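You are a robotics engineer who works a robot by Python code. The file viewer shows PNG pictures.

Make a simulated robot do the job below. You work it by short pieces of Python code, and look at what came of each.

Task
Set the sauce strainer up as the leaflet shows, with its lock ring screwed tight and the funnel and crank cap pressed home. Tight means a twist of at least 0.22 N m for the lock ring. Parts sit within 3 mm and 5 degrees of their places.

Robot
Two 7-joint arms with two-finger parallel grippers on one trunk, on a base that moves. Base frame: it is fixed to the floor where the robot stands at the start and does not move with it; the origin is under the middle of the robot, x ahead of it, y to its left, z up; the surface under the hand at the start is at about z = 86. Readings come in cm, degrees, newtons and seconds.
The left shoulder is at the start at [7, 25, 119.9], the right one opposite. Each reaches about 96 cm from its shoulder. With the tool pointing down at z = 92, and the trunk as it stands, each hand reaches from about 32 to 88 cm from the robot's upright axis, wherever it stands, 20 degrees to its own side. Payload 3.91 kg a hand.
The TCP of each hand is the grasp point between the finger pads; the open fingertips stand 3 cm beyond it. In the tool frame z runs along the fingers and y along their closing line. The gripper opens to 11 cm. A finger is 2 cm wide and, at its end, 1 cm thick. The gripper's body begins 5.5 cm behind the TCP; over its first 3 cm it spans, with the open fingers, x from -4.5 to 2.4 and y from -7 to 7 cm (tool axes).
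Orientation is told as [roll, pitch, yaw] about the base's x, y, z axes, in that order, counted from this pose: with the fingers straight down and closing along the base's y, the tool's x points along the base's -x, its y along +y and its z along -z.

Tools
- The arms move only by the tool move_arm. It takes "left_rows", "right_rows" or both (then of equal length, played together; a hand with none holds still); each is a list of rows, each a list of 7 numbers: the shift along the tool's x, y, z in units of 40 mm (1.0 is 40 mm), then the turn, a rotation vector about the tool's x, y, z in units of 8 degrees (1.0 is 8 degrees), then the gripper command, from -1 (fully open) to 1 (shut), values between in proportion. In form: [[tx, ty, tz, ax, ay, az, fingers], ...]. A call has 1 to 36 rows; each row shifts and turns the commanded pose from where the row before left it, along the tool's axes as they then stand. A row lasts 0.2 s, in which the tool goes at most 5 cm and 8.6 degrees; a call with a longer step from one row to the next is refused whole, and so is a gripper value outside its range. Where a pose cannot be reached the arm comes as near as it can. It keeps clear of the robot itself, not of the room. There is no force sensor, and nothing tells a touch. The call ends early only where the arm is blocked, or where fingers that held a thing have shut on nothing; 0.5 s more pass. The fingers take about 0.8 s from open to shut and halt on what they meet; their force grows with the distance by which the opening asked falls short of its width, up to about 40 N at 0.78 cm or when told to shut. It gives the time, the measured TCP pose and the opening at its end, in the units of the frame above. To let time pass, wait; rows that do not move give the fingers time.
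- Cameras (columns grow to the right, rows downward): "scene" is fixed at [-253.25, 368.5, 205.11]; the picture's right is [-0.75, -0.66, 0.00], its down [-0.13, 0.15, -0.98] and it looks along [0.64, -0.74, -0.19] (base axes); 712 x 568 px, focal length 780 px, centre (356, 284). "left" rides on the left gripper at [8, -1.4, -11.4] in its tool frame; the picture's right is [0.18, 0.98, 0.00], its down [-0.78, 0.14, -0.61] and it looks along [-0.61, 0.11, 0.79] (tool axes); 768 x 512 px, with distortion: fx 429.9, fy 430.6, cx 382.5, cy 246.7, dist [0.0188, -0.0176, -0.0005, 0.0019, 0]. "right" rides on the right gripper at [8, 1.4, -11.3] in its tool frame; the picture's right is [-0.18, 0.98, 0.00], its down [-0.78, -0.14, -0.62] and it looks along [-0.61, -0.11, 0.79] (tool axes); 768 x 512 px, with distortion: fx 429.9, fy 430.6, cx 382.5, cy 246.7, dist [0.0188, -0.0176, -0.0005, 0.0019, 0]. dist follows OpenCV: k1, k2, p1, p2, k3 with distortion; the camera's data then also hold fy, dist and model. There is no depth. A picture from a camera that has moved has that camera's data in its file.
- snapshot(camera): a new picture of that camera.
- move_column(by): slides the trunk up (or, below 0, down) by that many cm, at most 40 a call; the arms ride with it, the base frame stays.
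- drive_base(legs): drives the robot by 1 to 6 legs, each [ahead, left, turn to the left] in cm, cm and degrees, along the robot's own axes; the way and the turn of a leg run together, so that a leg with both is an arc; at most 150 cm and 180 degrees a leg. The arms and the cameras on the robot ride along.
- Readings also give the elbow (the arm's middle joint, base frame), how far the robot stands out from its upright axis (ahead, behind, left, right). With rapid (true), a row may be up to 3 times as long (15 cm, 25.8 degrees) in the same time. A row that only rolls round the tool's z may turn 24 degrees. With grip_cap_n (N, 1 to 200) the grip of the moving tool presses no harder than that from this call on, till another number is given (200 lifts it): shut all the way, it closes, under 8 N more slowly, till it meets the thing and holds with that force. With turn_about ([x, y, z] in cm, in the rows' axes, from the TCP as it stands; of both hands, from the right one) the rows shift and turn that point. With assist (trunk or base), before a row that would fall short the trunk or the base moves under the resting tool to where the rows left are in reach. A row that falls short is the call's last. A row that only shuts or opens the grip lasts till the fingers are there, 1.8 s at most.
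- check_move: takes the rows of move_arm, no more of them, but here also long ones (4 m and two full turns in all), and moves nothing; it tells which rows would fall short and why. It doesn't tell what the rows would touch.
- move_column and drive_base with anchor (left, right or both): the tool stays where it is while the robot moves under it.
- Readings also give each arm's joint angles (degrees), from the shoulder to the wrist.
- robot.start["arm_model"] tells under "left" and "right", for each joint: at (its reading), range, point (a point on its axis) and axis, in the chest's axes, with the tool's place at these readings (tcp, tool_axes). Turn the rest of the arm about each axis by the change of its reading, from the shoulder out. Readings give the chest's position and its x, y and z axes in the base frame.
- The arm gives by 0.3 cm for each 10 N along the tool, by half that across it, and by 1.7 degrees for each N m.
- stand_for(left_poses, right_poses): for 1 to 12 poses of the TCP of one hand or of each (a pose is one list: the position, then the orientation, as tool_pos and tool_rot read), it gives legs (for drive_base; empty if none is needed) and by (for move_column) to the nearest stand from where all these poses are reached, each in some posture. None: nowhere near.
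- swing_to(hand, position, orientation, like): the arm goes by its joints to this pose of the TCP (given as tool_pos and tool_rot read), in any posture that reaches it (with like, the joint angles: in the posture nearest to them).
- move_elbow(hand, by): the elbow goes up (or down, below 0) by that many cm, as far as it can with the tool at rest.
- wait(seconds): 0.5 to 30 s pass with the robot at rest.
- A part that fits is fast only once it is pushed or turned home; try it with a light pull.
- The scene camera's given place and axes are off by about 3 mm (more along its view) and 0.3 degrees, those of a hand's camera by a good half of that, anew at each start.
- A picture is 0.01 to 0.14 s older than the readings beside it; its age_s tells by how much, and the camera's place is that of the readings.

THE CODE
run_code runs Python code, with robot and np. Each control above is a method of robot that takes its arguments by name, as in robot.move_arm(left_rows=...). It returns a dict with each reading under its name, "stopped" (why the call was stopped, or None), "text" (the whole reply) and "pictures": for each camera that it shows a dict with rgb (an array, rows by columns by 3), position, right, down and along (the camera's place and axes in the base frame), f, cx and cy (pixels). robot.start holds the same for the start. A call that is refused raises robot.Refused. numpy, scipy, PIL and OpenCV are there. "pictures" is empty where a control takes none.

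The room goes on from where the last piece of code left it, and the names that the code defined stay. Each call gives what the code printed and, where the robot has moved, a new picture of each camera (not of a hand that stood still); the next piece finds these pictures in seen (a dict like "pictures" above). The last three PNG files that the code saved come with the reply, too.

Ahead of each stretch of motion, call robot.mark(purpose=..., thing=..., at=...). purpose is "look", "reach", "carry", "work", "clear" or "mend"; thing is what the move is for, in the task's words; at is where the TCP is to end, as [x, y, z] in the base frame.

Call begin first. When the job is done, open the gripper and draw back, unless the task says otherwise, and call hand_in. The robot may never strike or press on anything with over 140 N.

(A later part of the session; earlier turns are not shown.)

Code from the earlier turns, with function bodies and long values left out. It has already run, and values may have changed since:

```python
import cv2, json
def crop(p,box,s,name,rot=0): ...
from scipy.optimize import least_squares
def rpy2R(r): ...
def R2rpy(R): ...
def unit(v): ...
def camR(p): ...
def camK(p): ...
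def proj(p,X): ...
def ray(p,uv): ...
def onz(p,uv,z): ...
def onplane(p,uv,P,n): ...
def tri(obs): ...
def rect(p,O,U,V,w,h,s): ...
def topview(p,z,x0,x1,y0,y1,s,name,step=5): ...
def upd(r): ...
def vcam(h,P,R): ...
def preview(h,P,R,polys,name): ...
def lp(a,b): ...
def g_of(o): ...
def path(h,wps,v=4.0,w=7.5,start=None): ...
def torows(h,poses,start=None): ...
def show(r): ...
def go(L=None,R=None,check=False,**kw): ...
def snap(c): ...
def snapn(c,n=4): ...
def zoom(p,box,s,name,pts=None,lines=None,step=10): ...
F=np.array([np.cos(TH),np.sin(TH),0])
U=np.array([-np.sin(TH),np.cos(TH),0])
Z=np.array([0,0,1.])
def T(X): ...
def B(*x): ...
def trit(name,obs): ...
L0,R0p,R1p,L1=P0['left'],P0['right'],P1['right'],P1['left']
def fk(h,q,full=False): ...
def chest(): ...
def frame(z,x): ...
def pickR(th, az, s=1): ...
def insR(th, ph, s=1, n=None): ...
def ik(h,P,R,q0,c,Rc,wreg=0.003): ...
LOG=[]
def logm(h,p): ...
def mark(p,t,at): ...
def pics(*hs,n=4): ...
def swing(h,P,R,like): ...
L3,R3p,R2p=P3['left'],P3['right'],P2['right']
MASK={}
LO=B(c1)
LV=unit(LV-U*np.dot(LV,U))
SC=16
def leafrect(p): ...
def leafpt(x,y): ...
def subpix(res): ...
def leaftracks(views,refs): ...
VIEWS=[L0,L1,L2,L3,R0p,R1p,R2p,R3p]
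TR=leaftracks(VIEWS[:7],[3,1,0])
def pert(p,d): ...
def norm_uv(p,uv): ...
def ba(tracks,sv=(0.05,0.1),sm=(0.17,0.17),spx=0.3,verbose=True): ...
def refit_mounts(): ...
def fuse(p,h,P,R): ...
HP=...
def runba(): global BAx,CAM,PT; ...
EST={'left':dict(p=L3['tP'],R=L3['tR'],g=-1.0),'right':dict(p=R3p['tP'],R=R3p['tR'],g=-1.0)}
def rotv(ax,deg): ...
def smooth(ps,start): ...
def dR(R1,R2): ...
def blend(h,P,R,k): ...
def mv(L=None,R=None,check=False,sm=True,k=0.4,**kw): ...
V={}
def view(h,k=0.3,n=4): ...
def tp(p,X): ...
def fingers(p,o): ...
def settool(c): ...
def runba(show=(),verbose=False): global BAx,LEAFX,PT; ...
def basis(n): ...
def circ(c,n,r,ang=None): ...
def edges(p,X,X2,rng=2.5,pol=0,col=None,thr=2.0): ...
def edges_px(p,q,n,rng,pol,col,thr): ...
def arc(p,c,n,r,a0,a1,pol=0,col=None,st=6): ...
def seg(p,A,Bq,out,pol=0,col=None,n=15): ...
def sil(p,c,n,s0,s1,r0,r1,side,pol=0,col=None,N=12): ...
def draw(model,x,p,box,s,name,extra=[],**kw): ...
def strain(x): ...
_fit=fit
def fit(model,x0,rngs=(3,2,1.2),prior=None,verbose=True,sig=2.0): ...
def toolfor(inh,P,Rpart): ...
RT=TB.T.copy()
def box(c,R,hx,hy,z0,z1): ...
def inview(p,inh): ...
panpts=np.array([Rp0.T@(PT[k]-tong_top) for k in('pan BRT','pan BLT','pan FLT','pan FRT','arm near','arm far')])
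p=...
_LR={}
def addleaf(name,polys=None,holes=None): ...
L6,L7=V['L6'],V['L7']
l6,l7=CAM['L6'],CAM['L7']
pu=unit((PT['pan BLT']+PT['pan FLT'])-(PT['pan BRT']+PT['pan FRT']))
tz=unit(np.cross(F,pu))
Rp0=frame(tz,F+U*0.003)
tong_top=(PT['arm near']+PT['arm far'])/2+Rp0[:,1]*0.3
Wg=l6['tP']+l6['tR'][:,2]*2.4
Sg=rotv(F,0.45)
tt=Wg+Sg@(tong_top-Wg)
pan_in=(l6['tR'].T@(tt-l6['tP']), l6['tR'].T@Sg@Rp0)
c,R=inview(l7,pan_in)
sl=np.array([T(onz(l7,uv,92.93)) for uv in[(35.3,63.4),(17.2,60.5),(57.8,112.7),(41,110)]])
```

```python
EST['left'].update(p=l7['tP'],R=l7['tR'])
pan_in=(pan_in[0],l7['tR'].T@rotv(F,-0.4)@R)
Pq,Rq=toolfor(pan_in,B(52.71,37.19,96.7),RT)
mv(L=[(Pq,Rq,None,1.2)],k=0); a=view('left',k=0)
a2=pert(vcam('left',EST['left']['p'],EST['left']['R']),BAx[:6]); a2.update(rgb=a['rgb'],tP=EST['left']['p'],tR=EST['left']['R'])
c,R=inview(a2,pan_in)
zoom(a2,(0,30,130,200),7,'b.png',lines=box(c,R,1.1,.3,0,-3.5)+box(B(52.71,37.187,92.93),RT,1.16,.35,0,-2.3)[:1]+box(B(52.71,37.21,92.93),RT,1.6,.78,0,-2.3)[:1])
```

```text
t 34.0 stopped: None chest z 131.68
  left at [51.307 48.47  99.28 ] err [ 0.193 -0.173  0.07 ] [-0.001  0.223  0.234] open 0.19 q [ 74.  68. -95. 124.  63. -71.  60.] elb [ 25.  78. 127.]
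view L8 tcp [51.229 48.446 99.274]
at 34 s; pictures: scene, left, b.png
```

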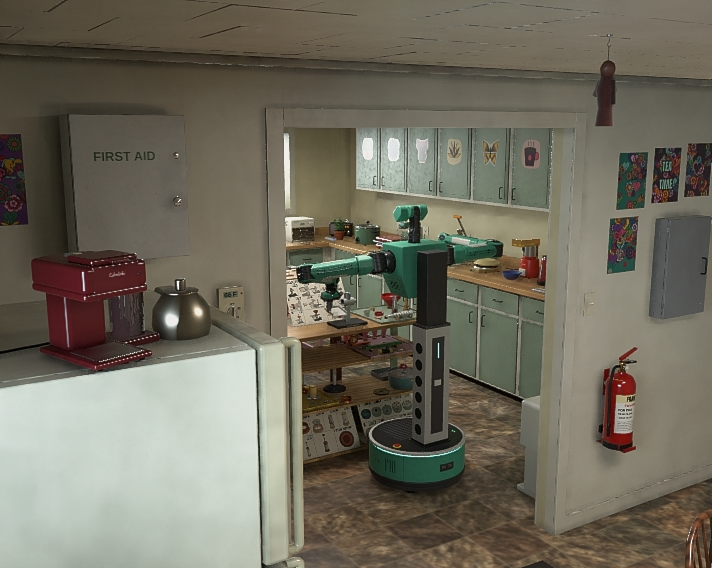

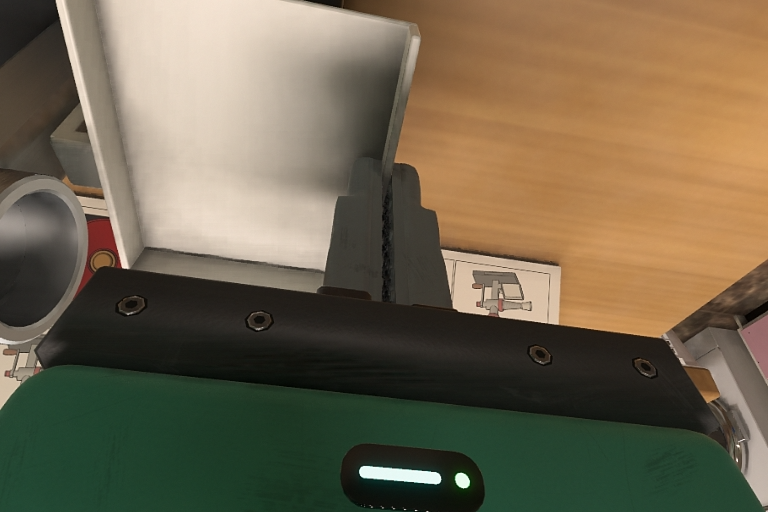

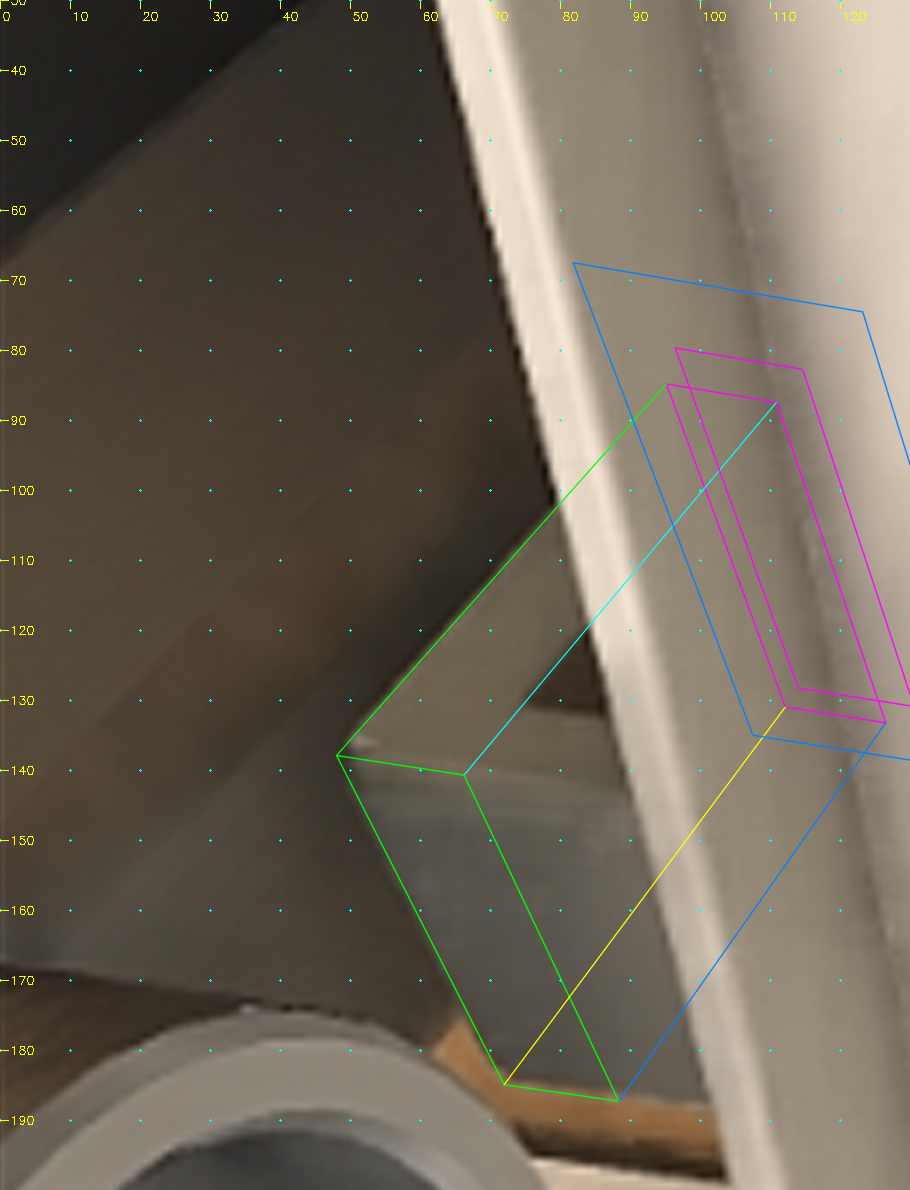

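```python
_gx,_gy=np.meshgrid(np.arange(768.),np.arange(512.))
_NG=cv2.undistortPoints(np.stack([_gx.ravel(),_gy.ravel()],1)[:,None],camK(L0),np.array(L0['dist'],float))[:,0]; _NG=np.c_[_NG,np.ones(len(_NG))]
def polymask(polys):
    m=np.zeros((512,768),np.uint8); [cv2.fillPoly(m,[np.array(q,np.int32)],255) for q in polys]; return m
for v in VIEWS: V[v['name']]=v
def ptracks(ref,others,P,n,polys,W=9,SR=9,N=25,q=0.03,thr=0.88,blur=1.0,md=10):
    c=CAM[ref]; d=_NG@camR(c); X=c['position']+d*(((P-c['position'])@n)/(d@n))[:,None]
    g=cv2.GaussianBlur(c['rgb'].astype(np.float32).mean(2),(0,0),blur); mk=cv2.erode(polymask(polys),np.ones((2*W+1,2*W+1))); b=W+SR+1; mk[:b]=0;mk[-b:]=0;mk[:,:b]=0;mk[:,-b:]=0
    cs=cv2.goodFeaturesToTrack(g,N,q,md,mask=mk,blockSize=W|1)
    if cs is None: return []
    ws=[]
    for o in others:
        uv=proj(CAM[o],X).reshape(512,768,2).astype(np.float32)
        ws.append((cv2.GaussianBlur(cv2.remap(V[o]['rgb'].astype(np.float32).mean(2),uv[...,0],uv[...,1],cv2.INTER_CUBIC),(0,0),blur*.9),cv2.remap(V[o].get('mask',MASK[V[o]['h']]),uv[...,0],uv[...,1],cv2.INTER_NEAREST)>0))
    out=[]
    for x,y in cs[:,0].astype(int):
        t=g[y-W:y+W+1,x-W:x+W+1]; ob=[(V[ref],(x,y))]
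        for o,(g2,m2) in zip(others,ws):
            s=subpix(cv2.matchTemplate(g2[y-W-SR:y+W+SR+1,x-W-SR:x+W+SR+1],t,cv2.TM_CCOEFF_NORMED))
            if not s or s[2]<thr: continue
            xx,yy=int(round(x+s[0]-SR)),int(round(y+s[1]-SR))
            if not m2[yy-W:yy+W+1,xx-W:xx+W+1].all(): continue
            ob.append((V[o],proj(CAM[o],onplane(c,(x+s[0]-SR,y+s[1]-SR),P,n))[0]))
        if len(ob)>1: out.append(ob)
    print(ref,len(out),'tracks',{o:sum(any(p is V[o] for p,_ in ob) for ob in out) for o in others}); return out
cL=LEAFX.mean(0); nL=np.linalg.svd(LEAFX-cL)[2][2]; print(T(nL),np.std((LEAFX-cL)@nL))
panfree=[[(0,0),(50,0),(76,100),(45,138),(68,188),(101,194),(116,263),(98,263),(32,350),(40,365),(0,390)],[(345,0),(768,0),(768,440),(675,332),(455,305),(442,208),(420,160),(398,158),(425,22)]]
V['L7']['mask']=polymask(panfree); V['L8']['mask']=polymask(panfree)&~polymask([[(0,165),(65,175),(92,220),(90,270),(50,340),(0,345)]])
t1=ptracks('L7',['L8','L0','L3'],cL,nL,[[(0,184),(101,196),(116,263),(98,263),(32,350),(0,390)],[(444,246),(517,254),(513,314),(452,305)]],W=7,N=30)
t2=ptracks('L8',['L7','L0','L3'],cL,nL,[[(444,252),(562,267),(559,320),(452,305)]],W=7,N=15)
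t3=ptracks('L8',['L7'],B(0,0,86.2),Z,[[(480,0),(768,0),(768,200),(660,325),(570,310),(570,245),(445,225),(430,100)]],W=22,N=30,thr=.9,md=25)
TR+=t1+t2; runba(['slot'])
print(T(CAM['L7']['tP']),T(CAM['L8']['tP']),T(dR(CAM['L8']['tR'],EST['left']['R'])))
for ob in t3: print(np.round(ob[0][1]),T(onz(CAM['L8'],ob[0][1],86.2)-onz(CAM['L7'],ob[1][1],86.2)))
```

```text
[-0.869  0.004  0.496] 0.03142676038001137
L7 9 tracks {'L8': 3, 'L0': 9, 'L3': 9}
L8 10 tracks {'L7': 4, 'L0': 9, 'L3': 10}
L8 20 tracks {'L7': 20}
mounts [ 0.013 -0.078 -0.156 -0.138  0.025  0.018  0.099  0.087  0.147 -0.05   0.159 -0.134]
slot NL [51.538 37.579 92.979] [ 0.2 -0.1 -0.3  0.1 -0.1  0.3]
slot NR [51.537 36.883 92.991] [ 0.1 -0.  -0.1 -0.  -0.1  0.1]
slot FL [53.929 37.512 92.9  ] [ 0.1  0.  -0.1  0.1]
slot FR [53.897 36.826 92.936] [ 0.  0. -0.  0.]
[50.918 51.982 99.906] [51.192 48.471 99.24 ] [-0.001  0.209  0.231]
[594 234] [ 0.015 -0.069  0.   ]
[593  99] [0.081 0.003 0.   ]
[704 175] [ 0.027 -0.026  0.   ]
[591 178] [ 0.001 -0.043  0.   ]
[721 155] [-0.02  -0.041  0.   ]
[614 192] [0.014 0.003 0.   ]
[714 117] [0.064 0.078 0.   ]
[603 260] [ 0.011 -0.052  0.   ]
[727  85] [0.034 0.108 0.   ]
[676 212] [0.02 0.02 0.  ]
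[625 291] [-0.02  -0.059  0.   ]
[609  73] [ 0.045 -0.04   0.   ]
[647 104] [ 0.065 -0.007  0.   ]
[577 204] [0.007 0.035 0.   ]
[523 189] [ 0.017 -0.088  0.   ]
[695 144] [ 0.031 -0.079  0.   ]
[606 129] [ 0.04 -0.01  0.  ]
[662 167] [0.027 0.054 0.   ]
[635  63] [ 0.031 -0.046  0.   ]
[552 184] [ 0.011 -0.027  0.   ]
at 34 s; pictures: none, as the robot has not moved
```

```python
n=snapn('left',2); print(n['position'],LOG[-1][3]['position'],n['age_s'])
def shift(p,q,box):
    x0,y0,x1,y1=box; g=lambda p:cv2.GaussianBlur(p['rgb'].astype(np.float32).mean(2),(0,0),1); m=min(12,x0,y0)
    s=subpix(cv2.matchTemplate(g(q)[y0-m:y1+m,x0-m:x1+m],g(p)[y0:y1,x0:x1],cv2.TM_CCOEFF_NORMED)); return None if s is None else np.round([s[0]-m,s[1]-m,s[2]],2)
print(shift(V['L8'],n,(460,262,545,312)),shift(V['L8'],seen['left'],(460,262,545,312)))
l8=CAM['L8']; c,R=inview(l8,pan_in); print('tongue top',T(c),'bottom',T(c-R[:,2]*3.5),T(dR(R,RT)))
l0,l3=CAM['L0'],CAM['L3']
def mouth(x):
    M=B(x[:3]); return [arc(l8,M,U,x[3],-30,70,0),arc(l8,M,U,x[3],190,300,0),arc(l8,M-U*x[5],U,x[4],-150,30,1),arc(l3,M-U*x[5],U,x[4],-150,0,1),arc(l3,M,U,x[3],-50,30,0),arc(l0,M,U,x[3],60,190,0)]
x=fit(mouth,[52.72,38.3,100.95,2.5,2.05,.15],rngs=(4,2,1.5))
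draw(mouth,x,l8,(0,160,130,350),6,'a.png')
```

```text
[ 53.11  32.76 108.74] [ 53.11  32.76 108.74] 0.038
[ 0.   -0.01  1.  ] [ 0.   -0.01  1.  ]
tongue top [52.825 37.023 96.724] bottom [52.812 37.023 93.224] [-0.001  0.209  0.231]
fit [ 52.701  38.242 101.04    2.531   2.028   0.022] 
 sd [0.01  0.007 0.007 0.004 0.005 0.006] 
  [(16, -0.18, 0.37), (17, -0.03, 0.26), (31, -0.01, 0.12), (26, 0.26, 0.26), (14, 0.38, 0.38), (21, 0.03, 0.27)]
at 34 s; pictures: a.png
```

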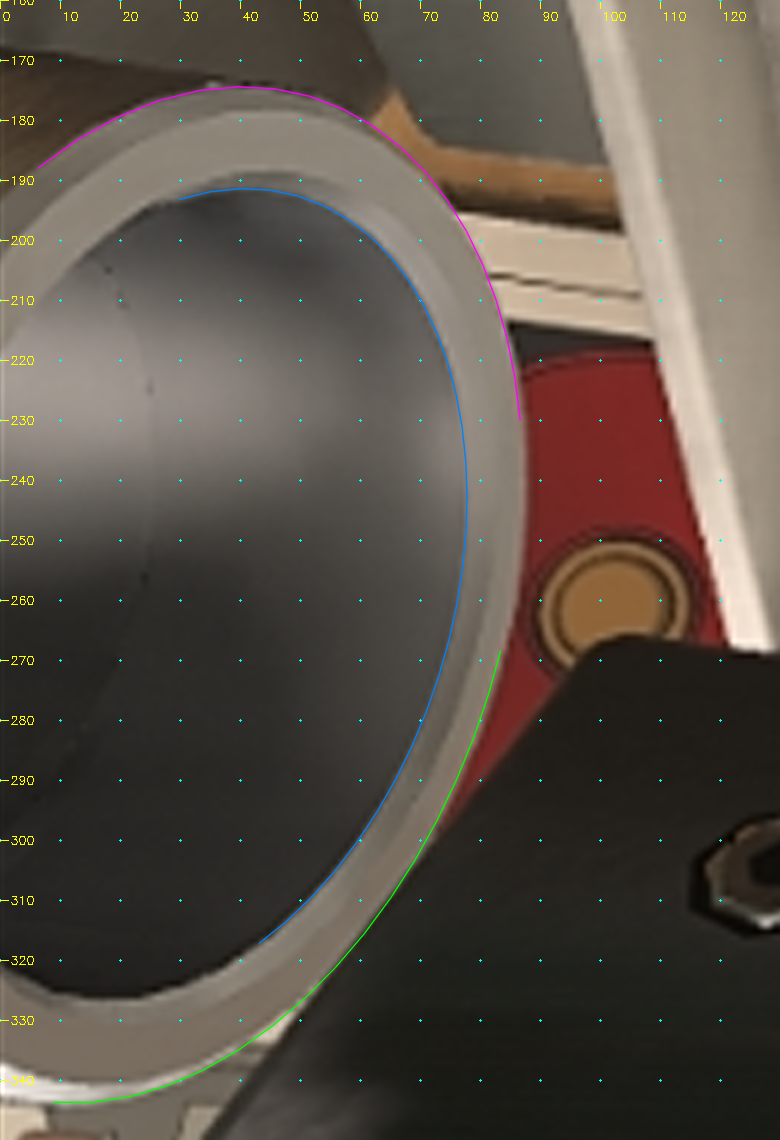

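```python
def loc(name,refs=(),model=None,pts=(),sv=(0.06,0.09),rngs=(4,2,1.2),spx=0.3):
    """refs: (refname,P,n,polys,kw). model(cam)->edge items. pts: (X,uv)"""
    v=V[name]; d0=BAx[:6] if v['h']=='left' else BAx[6:12]; XX=[x for x,_ in pts]; UV=[u for _,u in pts]
    for rf,P,n,polys,kw in refs:
        for ob in ptracks(rf,[name],P,n,polys,**kw): XX.append(onplane(CAM[rf],ob[0][1],P,n)); UV.append(ob[1][1])
    cam=lambda x:pert(v,d0+x)
    def pr(x):
        r=(proj(cam(x),XX)-UV).ravel()/spx if len(XX) else np.zeros(0); return np.r_[np.sign(r)*np.sqrt(4*np.log1p(r*r/4)),x/np.repeat(sv,3)]
    x=least_squares(pr,np.zeros(6)).x
    if model: x=_fit(lambda x:model(cam(x)),x,rngs,pr,True)
    CAM[name]=c=settool(cam(x)); print('loc',name,x,'rms',np.sqrt(np.mean((proj(c,XX)-UV)**2)) if len(XX) else None,'\n tcp',T(c['tP']),'vs aim',T(c['tP']-v['est']['p']),T(dR(c['tR'],v['est']['R']))); return c
def adopt(c): EST[c['h']].update(p=c['tP'].copy(),R=c['tR'].copy())
xm=x.copy(); MO=B(xm[:3])
def mouthm(c): return [arc(c,MO,U,xm[3],-30,20,0,st=10),arc(c,MO,U,xm[3],220,300,0,st=10),arc(c,MO-U*xm[5],U,xm[4],-130,10,1,st=10)]
leafR=[[(444,252),(562,267),(559,320),(452,305)]]
def locpan():
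    a=view('left',k=0); V[a['name']]['mask']=V['L8']['mask']
    a=loc(a['name'],[('L8',cL,nL,leafR,dict(W=7))],mouthm); c,R=inview(a,pan_in); print('tongue top',T(c),'bottom',T(c-R[:,2]*3.5),T(dR(R,RT)),'pan shift',shift(V['L8'],a,(112,225,165,262)),shift(V['L8'],a,(395,15,425,50))); return a
adopt(l8)
Pq,Rq=toolfor(pan_in,B(52.72,37.2,96.55),RT)
mv(L=[(Pq,Rq,None,0.2)],k=0); a=locpan()
```

```text
t 35.0 stopped: None chest z 131.68
  left at [50.969 48.784 99.18 ] err [-0.155  0.13   0.12 ] [-0.2   -0.175 -0.308] open 0.19 q [ 73.  69. -95. 124.  63. -70.  59.] elb [ 25.  78. 127.]
view L9 tcp [50.971 48.785 99.156]
L8 9 tracks {'L9': 9}
fit [-0.016  0.053  0.082 -0.011 -0.059 -0.04 ] 
 sd [0.032 0.025 0.017 0.057 0.057 0.056] 
  [(6, -0.35, 0.35), (7, 0.07, 0.21), (15, 0.08, 0.08)]
loc L9 [-0.016  0.053  0.082 -0.011 -0.059 -0.04 ] rms 0.11984960916121797 
 tcp [51.073 48.77  99.147] vs aim [-0.051  0.116  0.087] [-0.272 -0.203 -0.33 ]
tongue top [52.612 37.296 96.697] bottom [52.624 37.279 93.197] [-0.272 -0.203 -0.33 ] pan shift [-0.09 -0.    1.  ] [ 0.04 -0.06  1.  ]
at 35 s; pictures: scene
```

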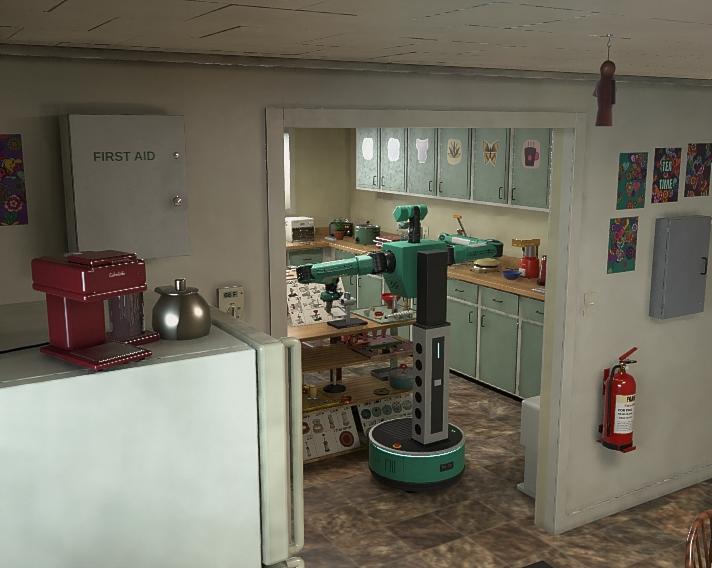

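```python
blend('left',a['tP'],a['tR'],0.6)
Pq,Rq=toolfor(pan_in,B(52.72,37.2,95.8),RT)
mv(L=[(Pq+Z*0.7,Rq),(Pq,Rq,None,0.25)],k=0); a=locpan()
```

```text
t 36.3 stopped: None chest z 131.69
  left at [51.06  48.624 98.46 ] err [-0.064 -0.03   0.15 ] [-0.395 -0.375  0.249] open 0.19 q [ 72.  68. -95. 124.  62. -69.  60.] elb [ 26.  78. 126.]
view L10 tcp [51.134 48.668 98.439]
L8 7 tracks {'L10': 7}
fit [ 0.015  0.027  0.005  0.011  0.001 -0.051] 
 sd [0.033 0.024 0.017 0.057 0.058 0.056] 
  [(6, -0.25, 0.37), (9, -0.05, 0.2), (15, 0.06, 0.07)]
loc L10 [ 0.015  0.027  0.005  0.011  0.001 -0.051] rms 0.1306254067897132 
 tcp [51.151 48.687 98.454] vs aim [0.027 0.033 0.144] [-0.429 -0.305  0.337]
tongue top [52.827 37.224 96.038] bottom [52.846 37.198 92.538] [-0.429 -0.305  0.337] pan shift [-1.2   1.97  0.99] [-0.02  0.04  1.  ]
at 36 s; pictures: scene, left
```

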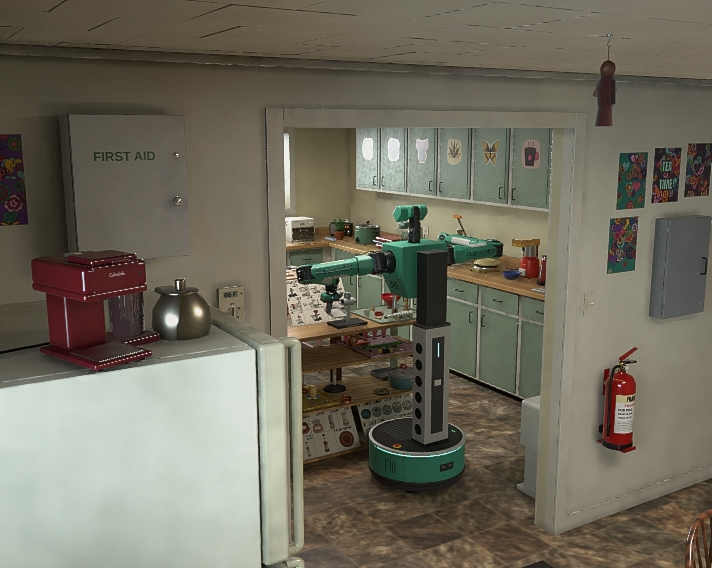

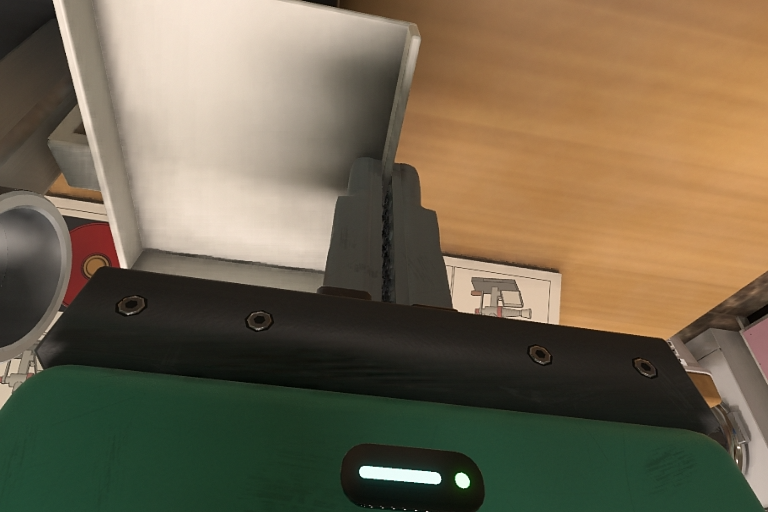

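```python
mv(L=[(Pq-F*0.2,Rq,None,0.1)],k=0); a=locpan()
```

```text
t 37.2 stopped: None chest z 131.68
  left at [51.049 48.694 98.59 ] err [0.125 0.04  0.28 ] [-0.199 -0.176  0.392] open 0.19 q [ 72.  68. -95. 124.  62. -69.  60.] elb [ 26.  78. 126.]
view L11 tcp [51.06  48.646 98.529]
L8 7 tracks {'L11': 7}
fit [ 0.044 -0.01   0.052  0.021 -0.009 -0.048] 
 sd [0.034 0.024 0.018 0.057 0.06  0.057] 
  [(4, -0.33, 0.33), (8, -0.05, 0.18), (15, 0.11, 0.11)]
loc L11 [ 0.044 -0.01   0.052  0.021 -0.009 -0.048] rms 0.19421919182771505 
 tcp [51.083 48.69  98.482] vs aim [0.159 0.037 0.172] [-0.238 -0.21   0.434]
tongue top [52.775 37.239 96.026] bottom [52.788 37.224 92.526] [-0.238 -0.21   0.434] pan shift [-1.04  2.31  0.99] [-0.34 -0.09  0.99]
at 37 s; pictures: scene
```

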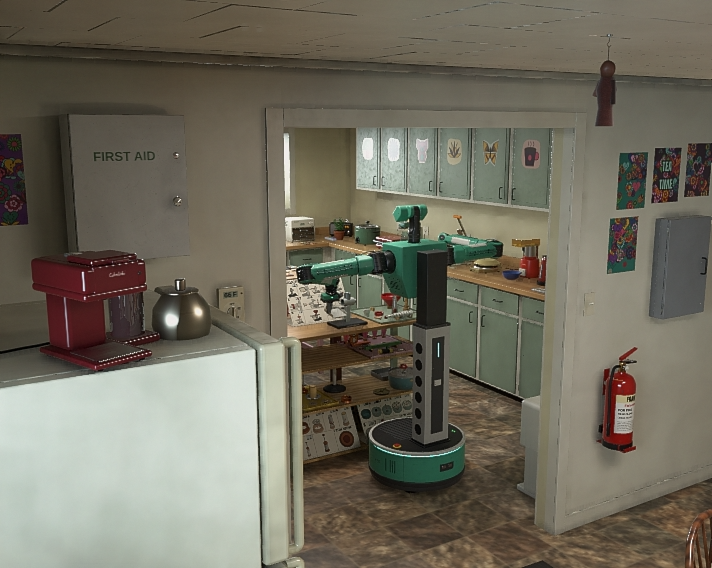

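```python
mv(L=[(Pq-F*0.2+Z*0.2,Rq,None,0.1),(Pq-F*0.32+Z*0.15,Rq,None,0.06),(Pq-F*0.25,Rq,None,0.1)],k=0); a=locpan()
```

```text
t 39.2 stopped: None chest z 131.68
  left at [50.905 48.785 98.53 ] err [0.031 0.131 0.22 ] [-0.199 -0.176  0.392] open 0.19 q [ 72.  68. -95. 124.  62. -70.  60.] elb [ 25.  78. 126.]
view L12 tcp [50.884 48.737 98.529]
L8 6 tracks {'L12': 6}
fit [-0.016  0.02   0.073  0.083 -0.078 -0.058] 
 sd [0.033 0.024 0.017 0.057 0.059 0.057] 
  [(6, -0.49, 0.68), (9, -0.04, 0.21), (15, 0.07, 0.07)]
loc L12 [-0.016  0.02   0.073  0.083 -0.078 -0.058] rms 0.13259097702653205 
 tcp [50.945 48.709 98.483] vs aim [0.071 0.055 0.173] [-0.265 -0.154  0.322]
tongue top [52.612 37.253 96.03 ] bottom [52.621 37.237 92.53 ] [-0.265 -0.154  0.322] pan shift [-0.95  2.38  0.99] [-0.56 -0.01  0.99]
at 39 s; pictures: scene
```

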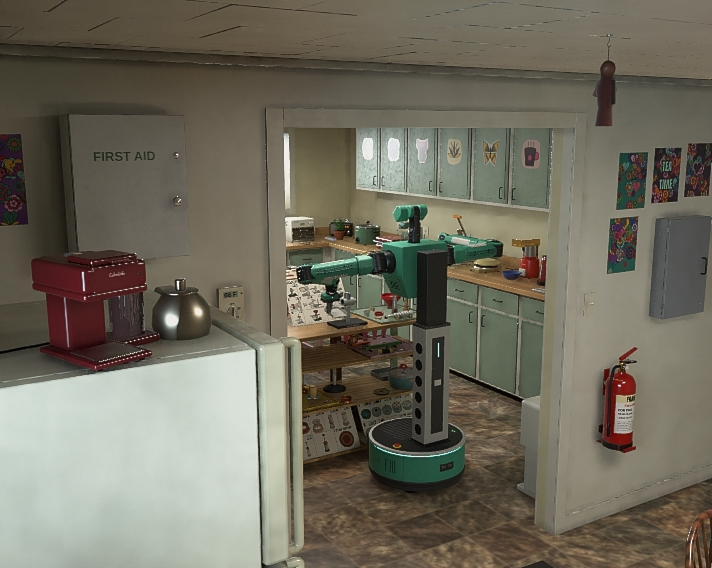

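```python
def bright(p,gam=0.55): q=dict(p); q['rgb']=(255*(p['rgb']/255.)**gam).astype(np.uint8); return q
a['rgb']=snapn('left',12)['rgb']; c,R=inview(a,pan_in)
zoom(bright(a),(30,60,110,160),11,'a.png')
zoom(bright(a),(30,60,110,160),11,'b.png',lines=box(c,R,1.1,.3,0,-3.25)+box(B(52.72,37.2,92.95),RT,1.16,.35,0,-2.3)[:1]+box(B(52.72,37.22,92.95),RT,1.6,.78,0,-2.3)[:1])
b=snapn('right',8); zoom(bright(b,.7),(440,210,560,295),10,'c.png')
```

```text
at 39 s; pictures: a.png, b.png, c.png
```

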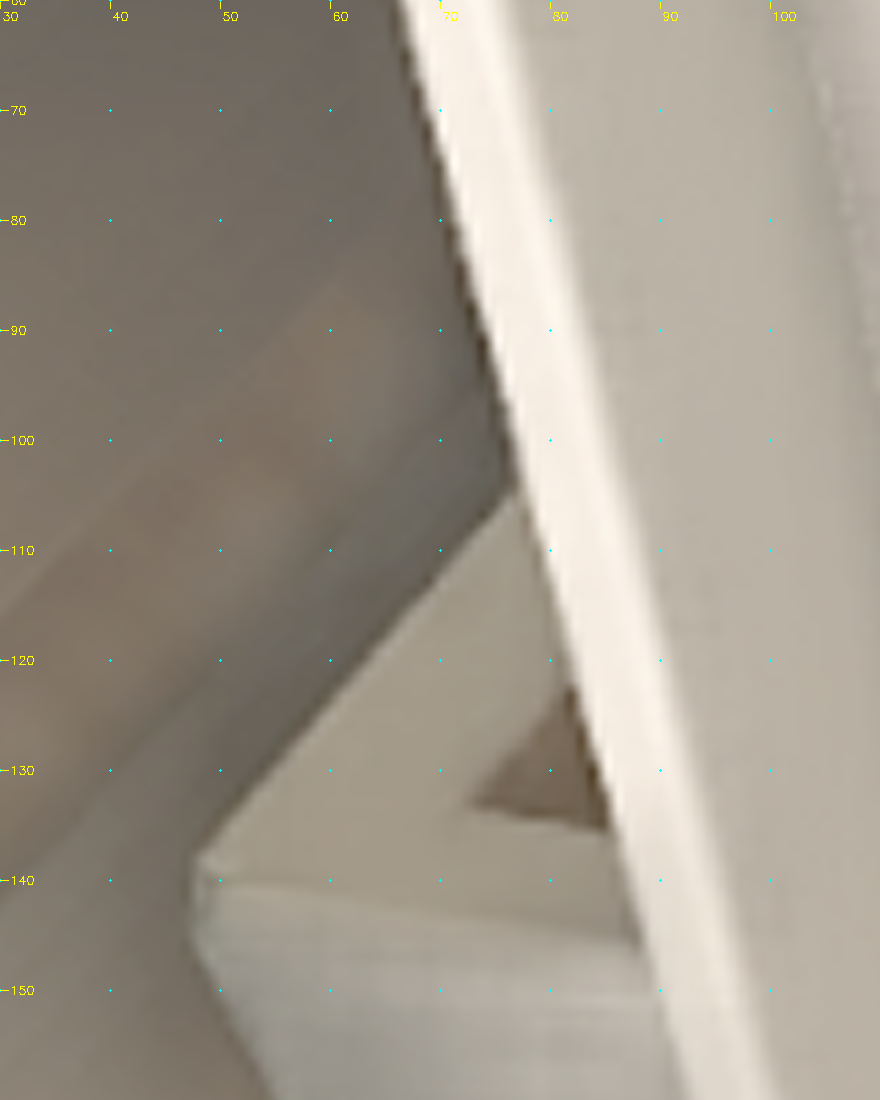

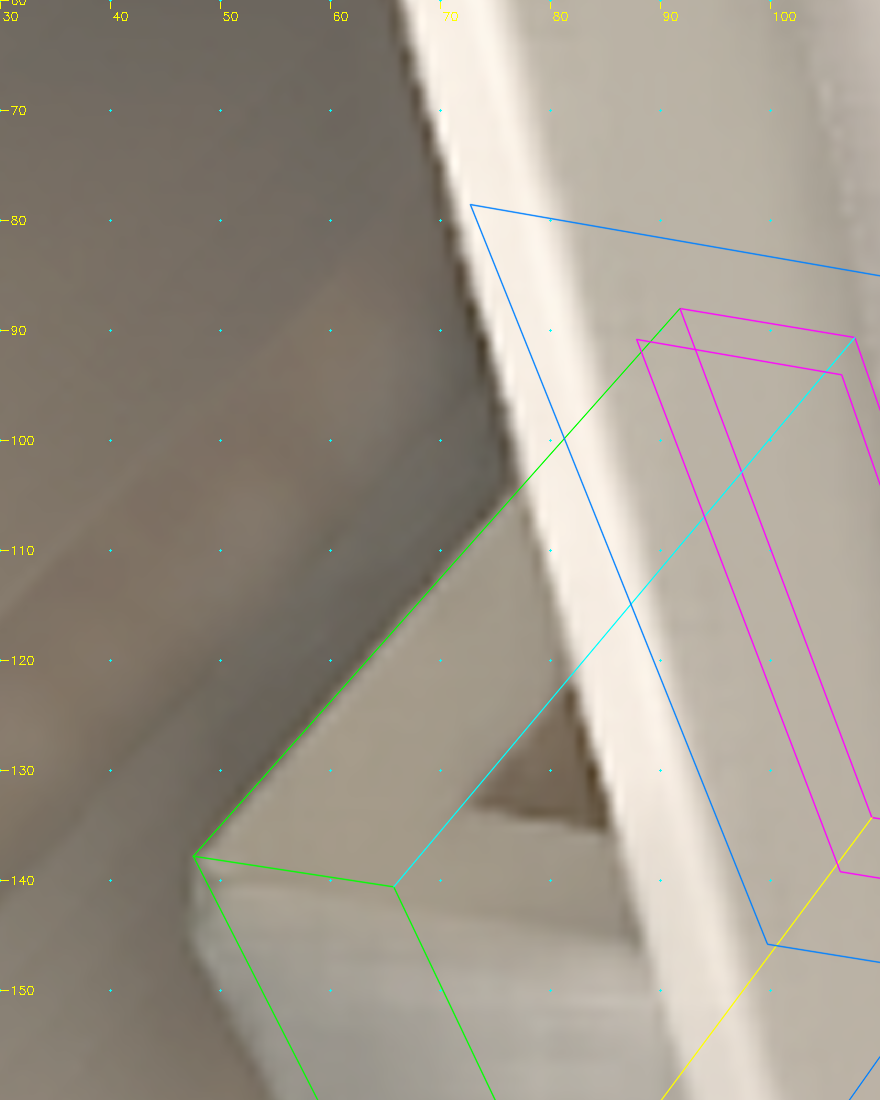

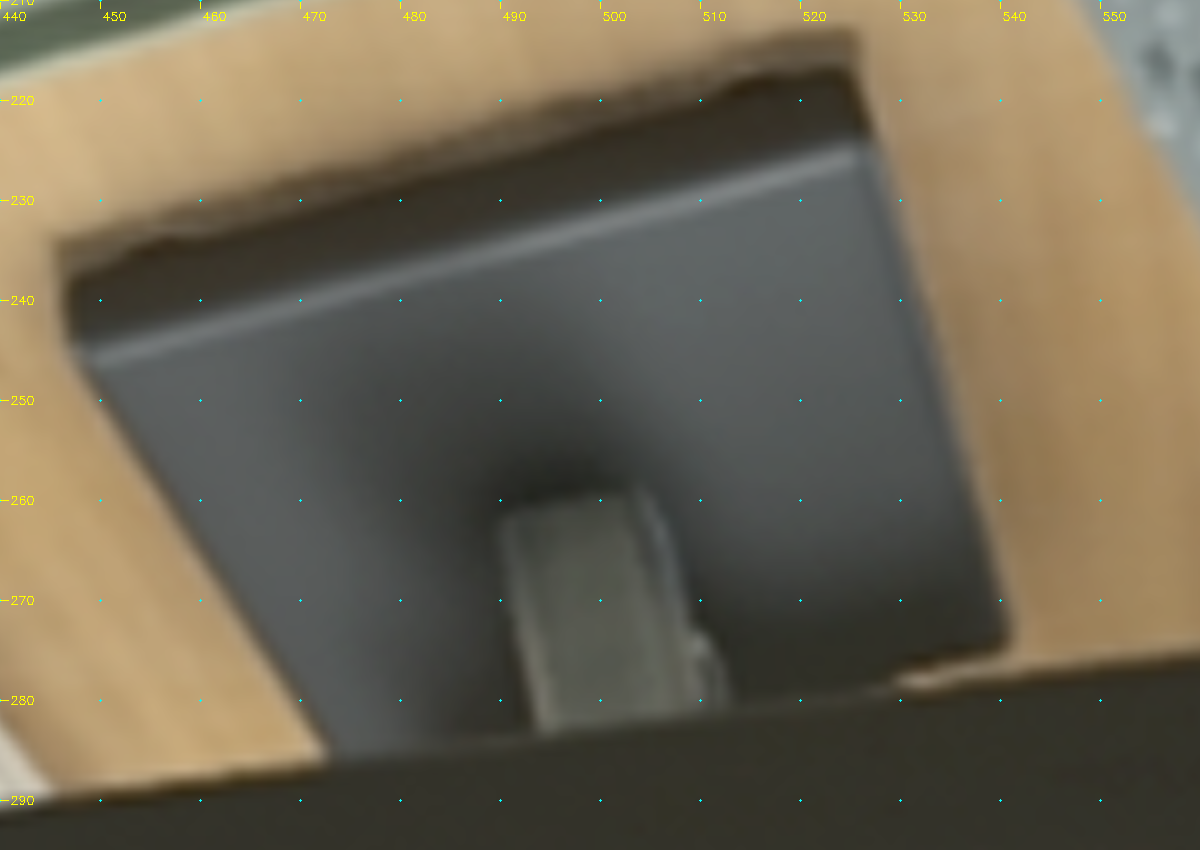

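```python
mv(L=[(Pq-F*0.22+Z*0.35,Rq),(Pq-F*0.12+U*0.11+Z*0.35,Rq),(Pq-F*0.12+U*0.11,Rq,None,0.2)],k=0); a=locpan()
```

```text
t 40.6 stopped: None chest z 131.68
  left at [50.998 48.657 98.25 ] err [-0.006 -0.107 -0.06 ] [-0.101 -0.076  0.113] open 0.19 q [ 72.  68. -95. 124.  62. -70.  60.] elb [ 25.  78. 126.]
view L13 tcp [51.018 48.656 98.28 ]
L8 6 tracks {'L13': 6}
fit [ 0.072  0.055  0.018  0.028  0.061 -0.071] 
 sd [0.033 0.024 0.017 0.057 0.058 0.057] 
  [(5, -0.66, 0.66), (9, 0.08, 0.34), (15, -0.03, 0.09)]
loc L13 [ 0.072  0.055  0.018  0.028  0.061 -0.071] rms 0.14925440098158568 
 tcp [51.047 48.749 98.302] vs aim [ 0.043 -0.014 -0.008] [-0.065 -0.03   0.226]
tongue top [52.689 37.299 95.806] bottom [52.691 37.295 92.306] [-0.065 -0.03   0.226] pan shift [0.01 0.73 0.99] [-0.45 -0.03  0.99]
at 41 s; pictures: scene
```

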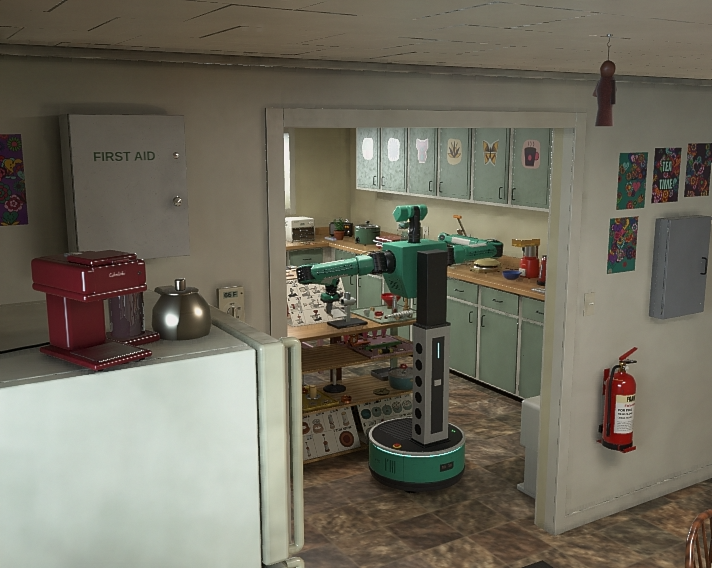

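```python
mv(L=[(EST['left']['p']-Z*1.7,Rq,None,0.45)],k=0)
a=view('left',k=0); c,R=inview(a,pan_in); print(T(c),shift(V['L8'],a,(112,225,165,262)))
zoom(bright(a),(0,60,120,200),8,'a.png')
```

```text
t 42.1 stopped: None chest z 131.7
  left at [51.103 48.689 96.6  ] err [ 0.099 -0.074 -0.01 ] [-0.003  0.023  0.034] open 0.19 q [ 72.  68. -97. 122.  60. -68.  60.] elb [ 26.  78. 126.]
view L14 tcp [51.073 48.699 96.622]
[52.677 37.248 94.105] [0.3  0.62 0.94]
at 42 s; pictures: scene, left, a.png
```

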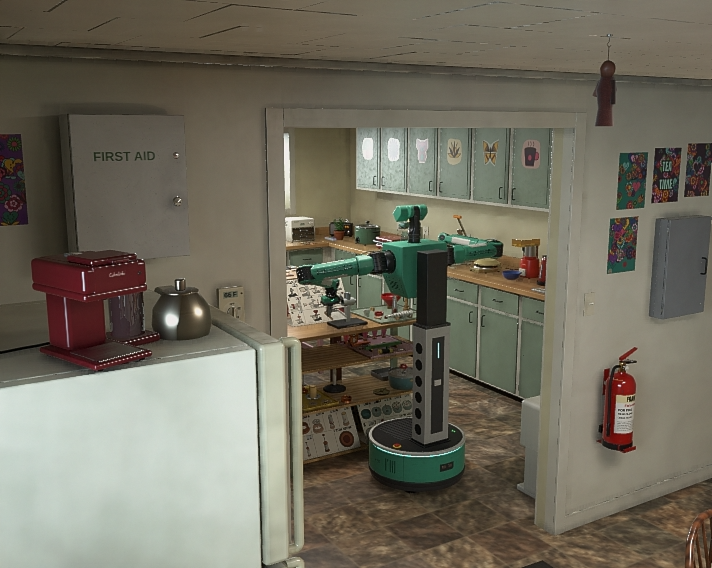

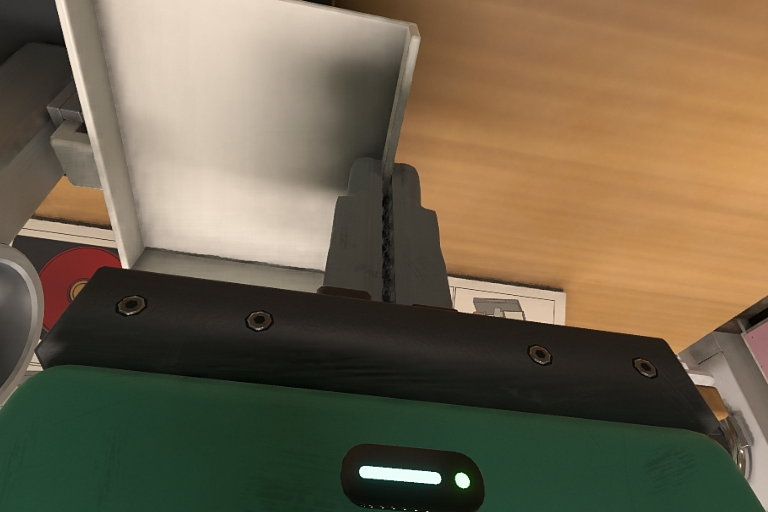

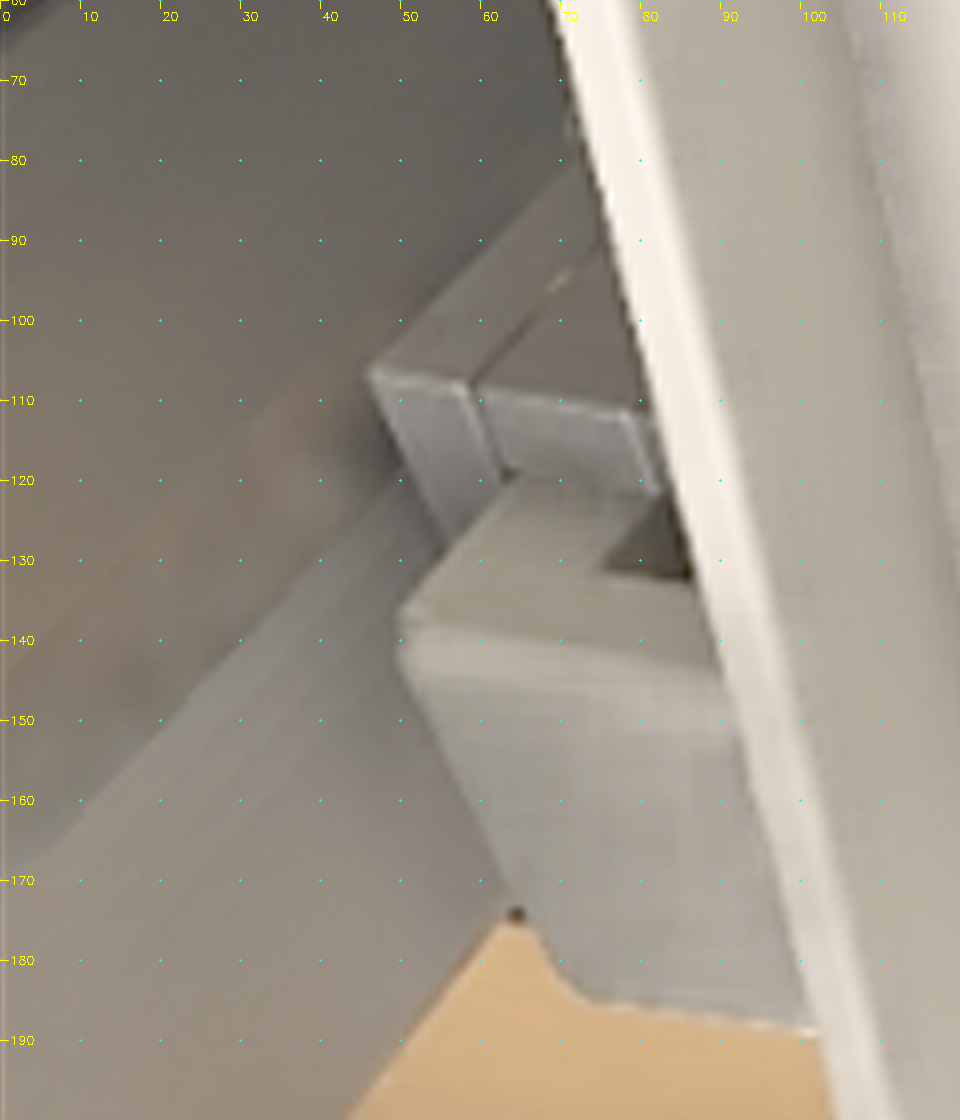

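```python
mv(L=[(EST['left']['p']-Z*0.55,Rq,None,0.3)],k=0)
a=view('left',k=0); c,R=inview(a,pan_in); print(T(c),shift(V['L8'],a,(112,225,165,262)))
zoom(bright(a),(0,60,120,200),8,'a.png')
print(T(onplane(a,(62,122),c-F*1.1,F)))
```

```text
t 43.2 stopped: None chest z 131.71
  left at [50.995 48.834 96.15 ] err [-0.009  0.07   0.09 ] [-0.688 -0.074  0.188] open 0.17 q [ 71.  68. -97. 122.  60. -66.  60.] elb [ 26.  77. 126.]
view L15 tcp [50.951 48.874 96.276]
[52.592 37.399 93.896] [-2.36  5.36  0.95]
[51.492 37.103 92.955]
at 43 s; pictures: scene, left, a.png
```

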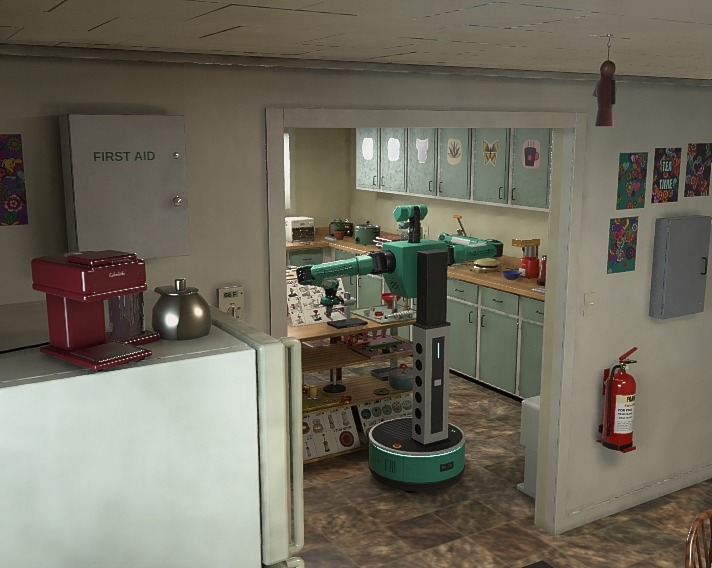

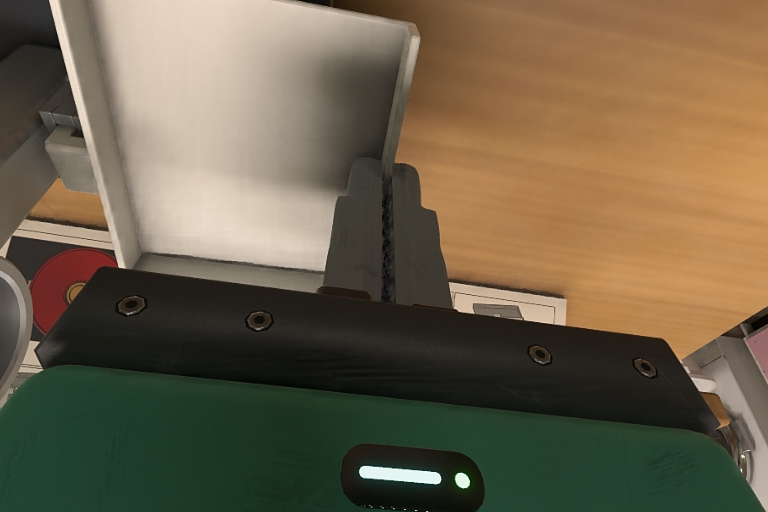

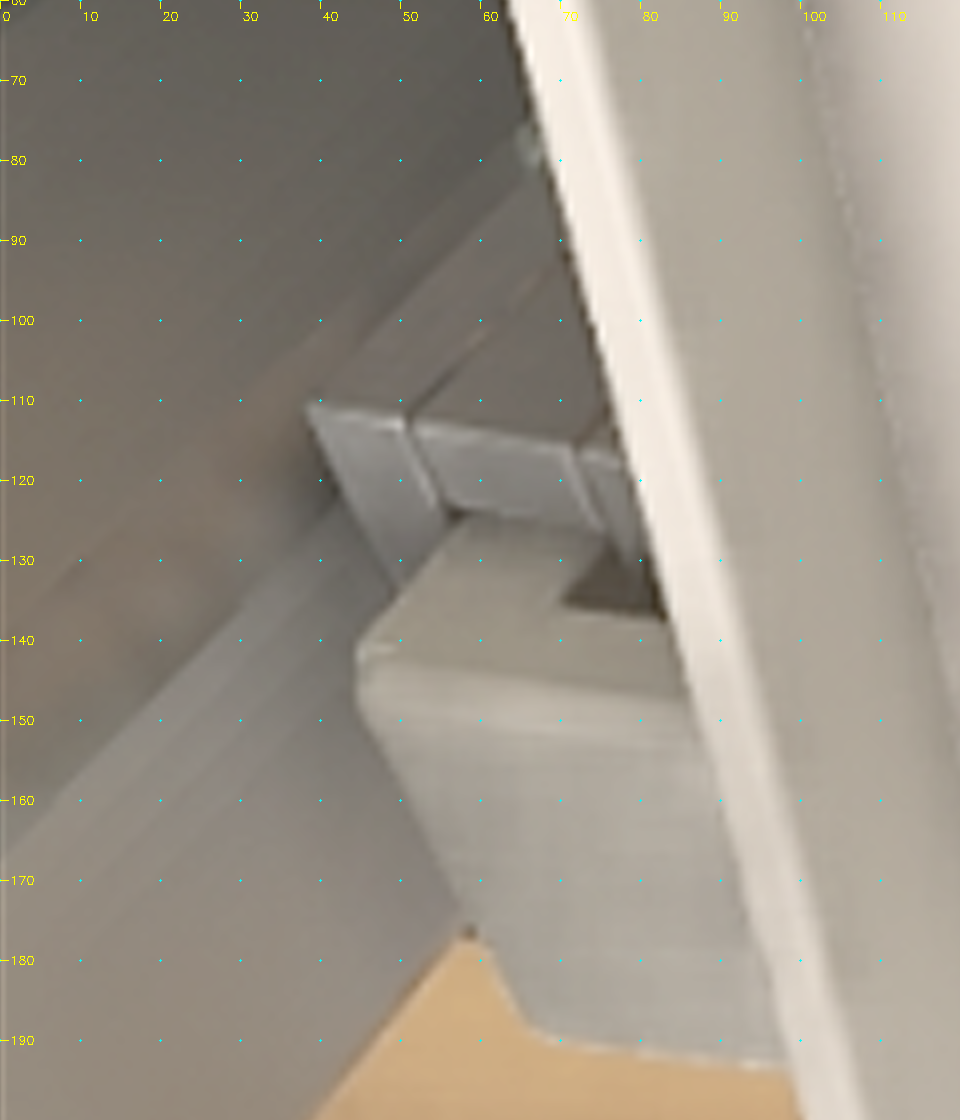

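```python
r1,r2,r3=CAM['R1'],CAM['R2'],CAM['R3']
trit('pin tip',[(r1,(284.3,41)),(r3,(461.8,35.5)),(r2,(288,65.5))])
trit('nose',[(r1,(557,39)),(r3,(506,180))])
trit('sq top a',[(r1,(297,46.3)),(r3,(460.8,49))])
trit('cradle',[(r1,(354,69)),(r3,(453.5,90))])
trit('cradle',[(r1,(354,10.5)),(r3,(498.5,72.5))])
trit('cradle',[(r1,(465.5,13)),(r3,(511.3,136))])
trit('cradle',[(r1,(461.5,64.5)),(r3,(477.5,147.5))])
zoom(r2,(275,0,545,120),5,'b.png')
```

```text
pin tip [ 46.798 -14.711  89.728] [array([-0.2,  1.2]), array([-0.5,  0.2]), array([-0.2, -1.3])]
nose [46.885  9.483 88.966] [array([ 0. , -0.2]), array([-0.1,  0. ])]
sq top a [ 47.158 -13.551  89.903] [array([0. , 0.4]), array([ 0.3, -0.1])]
cradle [49.139 -8.623 89.088] [array([0. , 0.3]), array([ 0.2, -0.1])]
cradle [44.431 -8.44  88.911] [array([0. , 0.4]), array([ 0.3, -0.1])]
cradle [44.77   1.276 88.977] [array([-0. ,  0.3]), array([ 0.2, -0.1])]
cradle [48.88   1.234 89.007] [array([-0. ,  0.3]), array([ 0.2, -0.1])]
at 43 s; pictures: b.png
```

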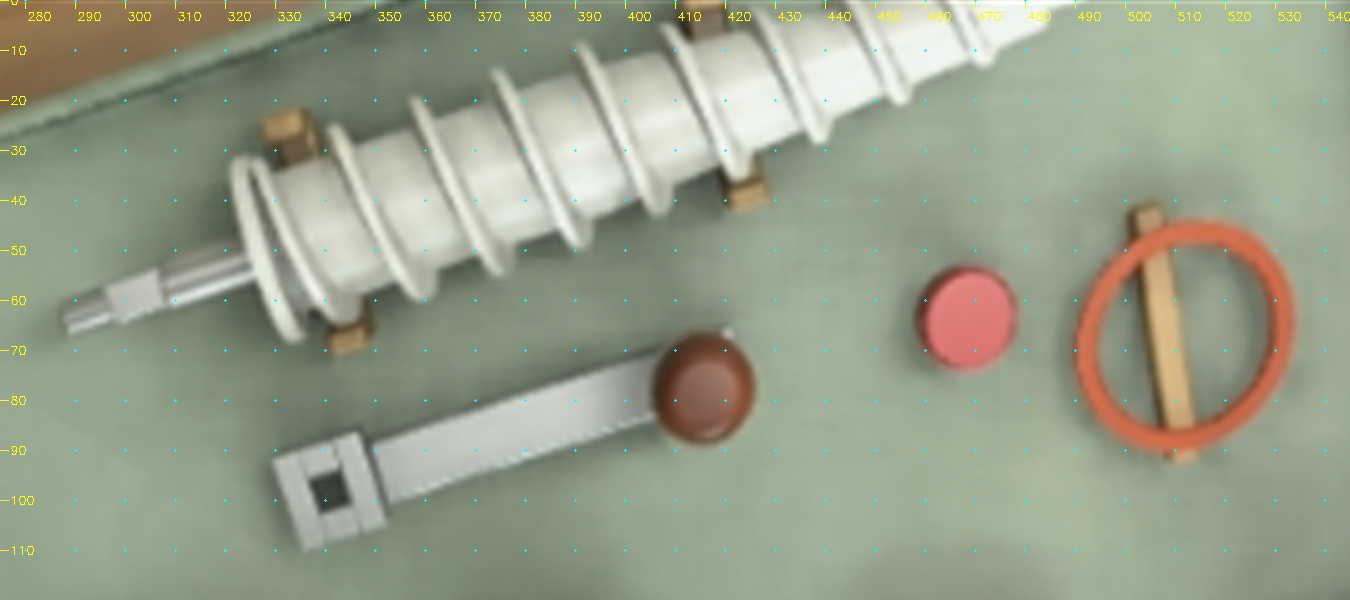

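```python
Ra=insR(55,0); p0=EST['left']['p'].copy()
mark('clear','juice pan',B(52,51,109))
w=[(p0,None,g_of(2.5)),(p0+Z*0.3,None,g_of(3)),(p0+Z*4,None,g_of(4),2),(B(52,51,109),rotv(Z,12)@insR(62,0),g_of(8))]
mv(L=w+[(B(47,30,116),Ra),(B(46.8,5,103),Ra),(B(46.8,0,91),Ra)],check=True)
mv(L=[w[0]],k=0); mv(L=w[1:],k=.6); a=view('left')
```

```text
35 rows: every row is in reach
t 43.8 stopped: None chest z 131.7
  left at [51.    48.615 95.96 ] err [-0.004 -0.148 -0.1  ] [0.194 0.122 0.376] open 2.52 q [ 71.  67. -97. 122.  59. -67.  61.] elb [ 26.  77. 126.]
t 47.5 stopped: None chest z 131.62
  left at [ 51.938  50.918 108.86 ] err [-0.062 -0.082 -0.14 ] [ 0.037 -0.173  0.094] open 7.94 q [ 81.  79. -89. 117. 105. -63. -47.] elb [ 19.  80. 130.]
view L16 tcp [ 51.918  50.871 108.884]
at 48 s; pictures: scene, left
```

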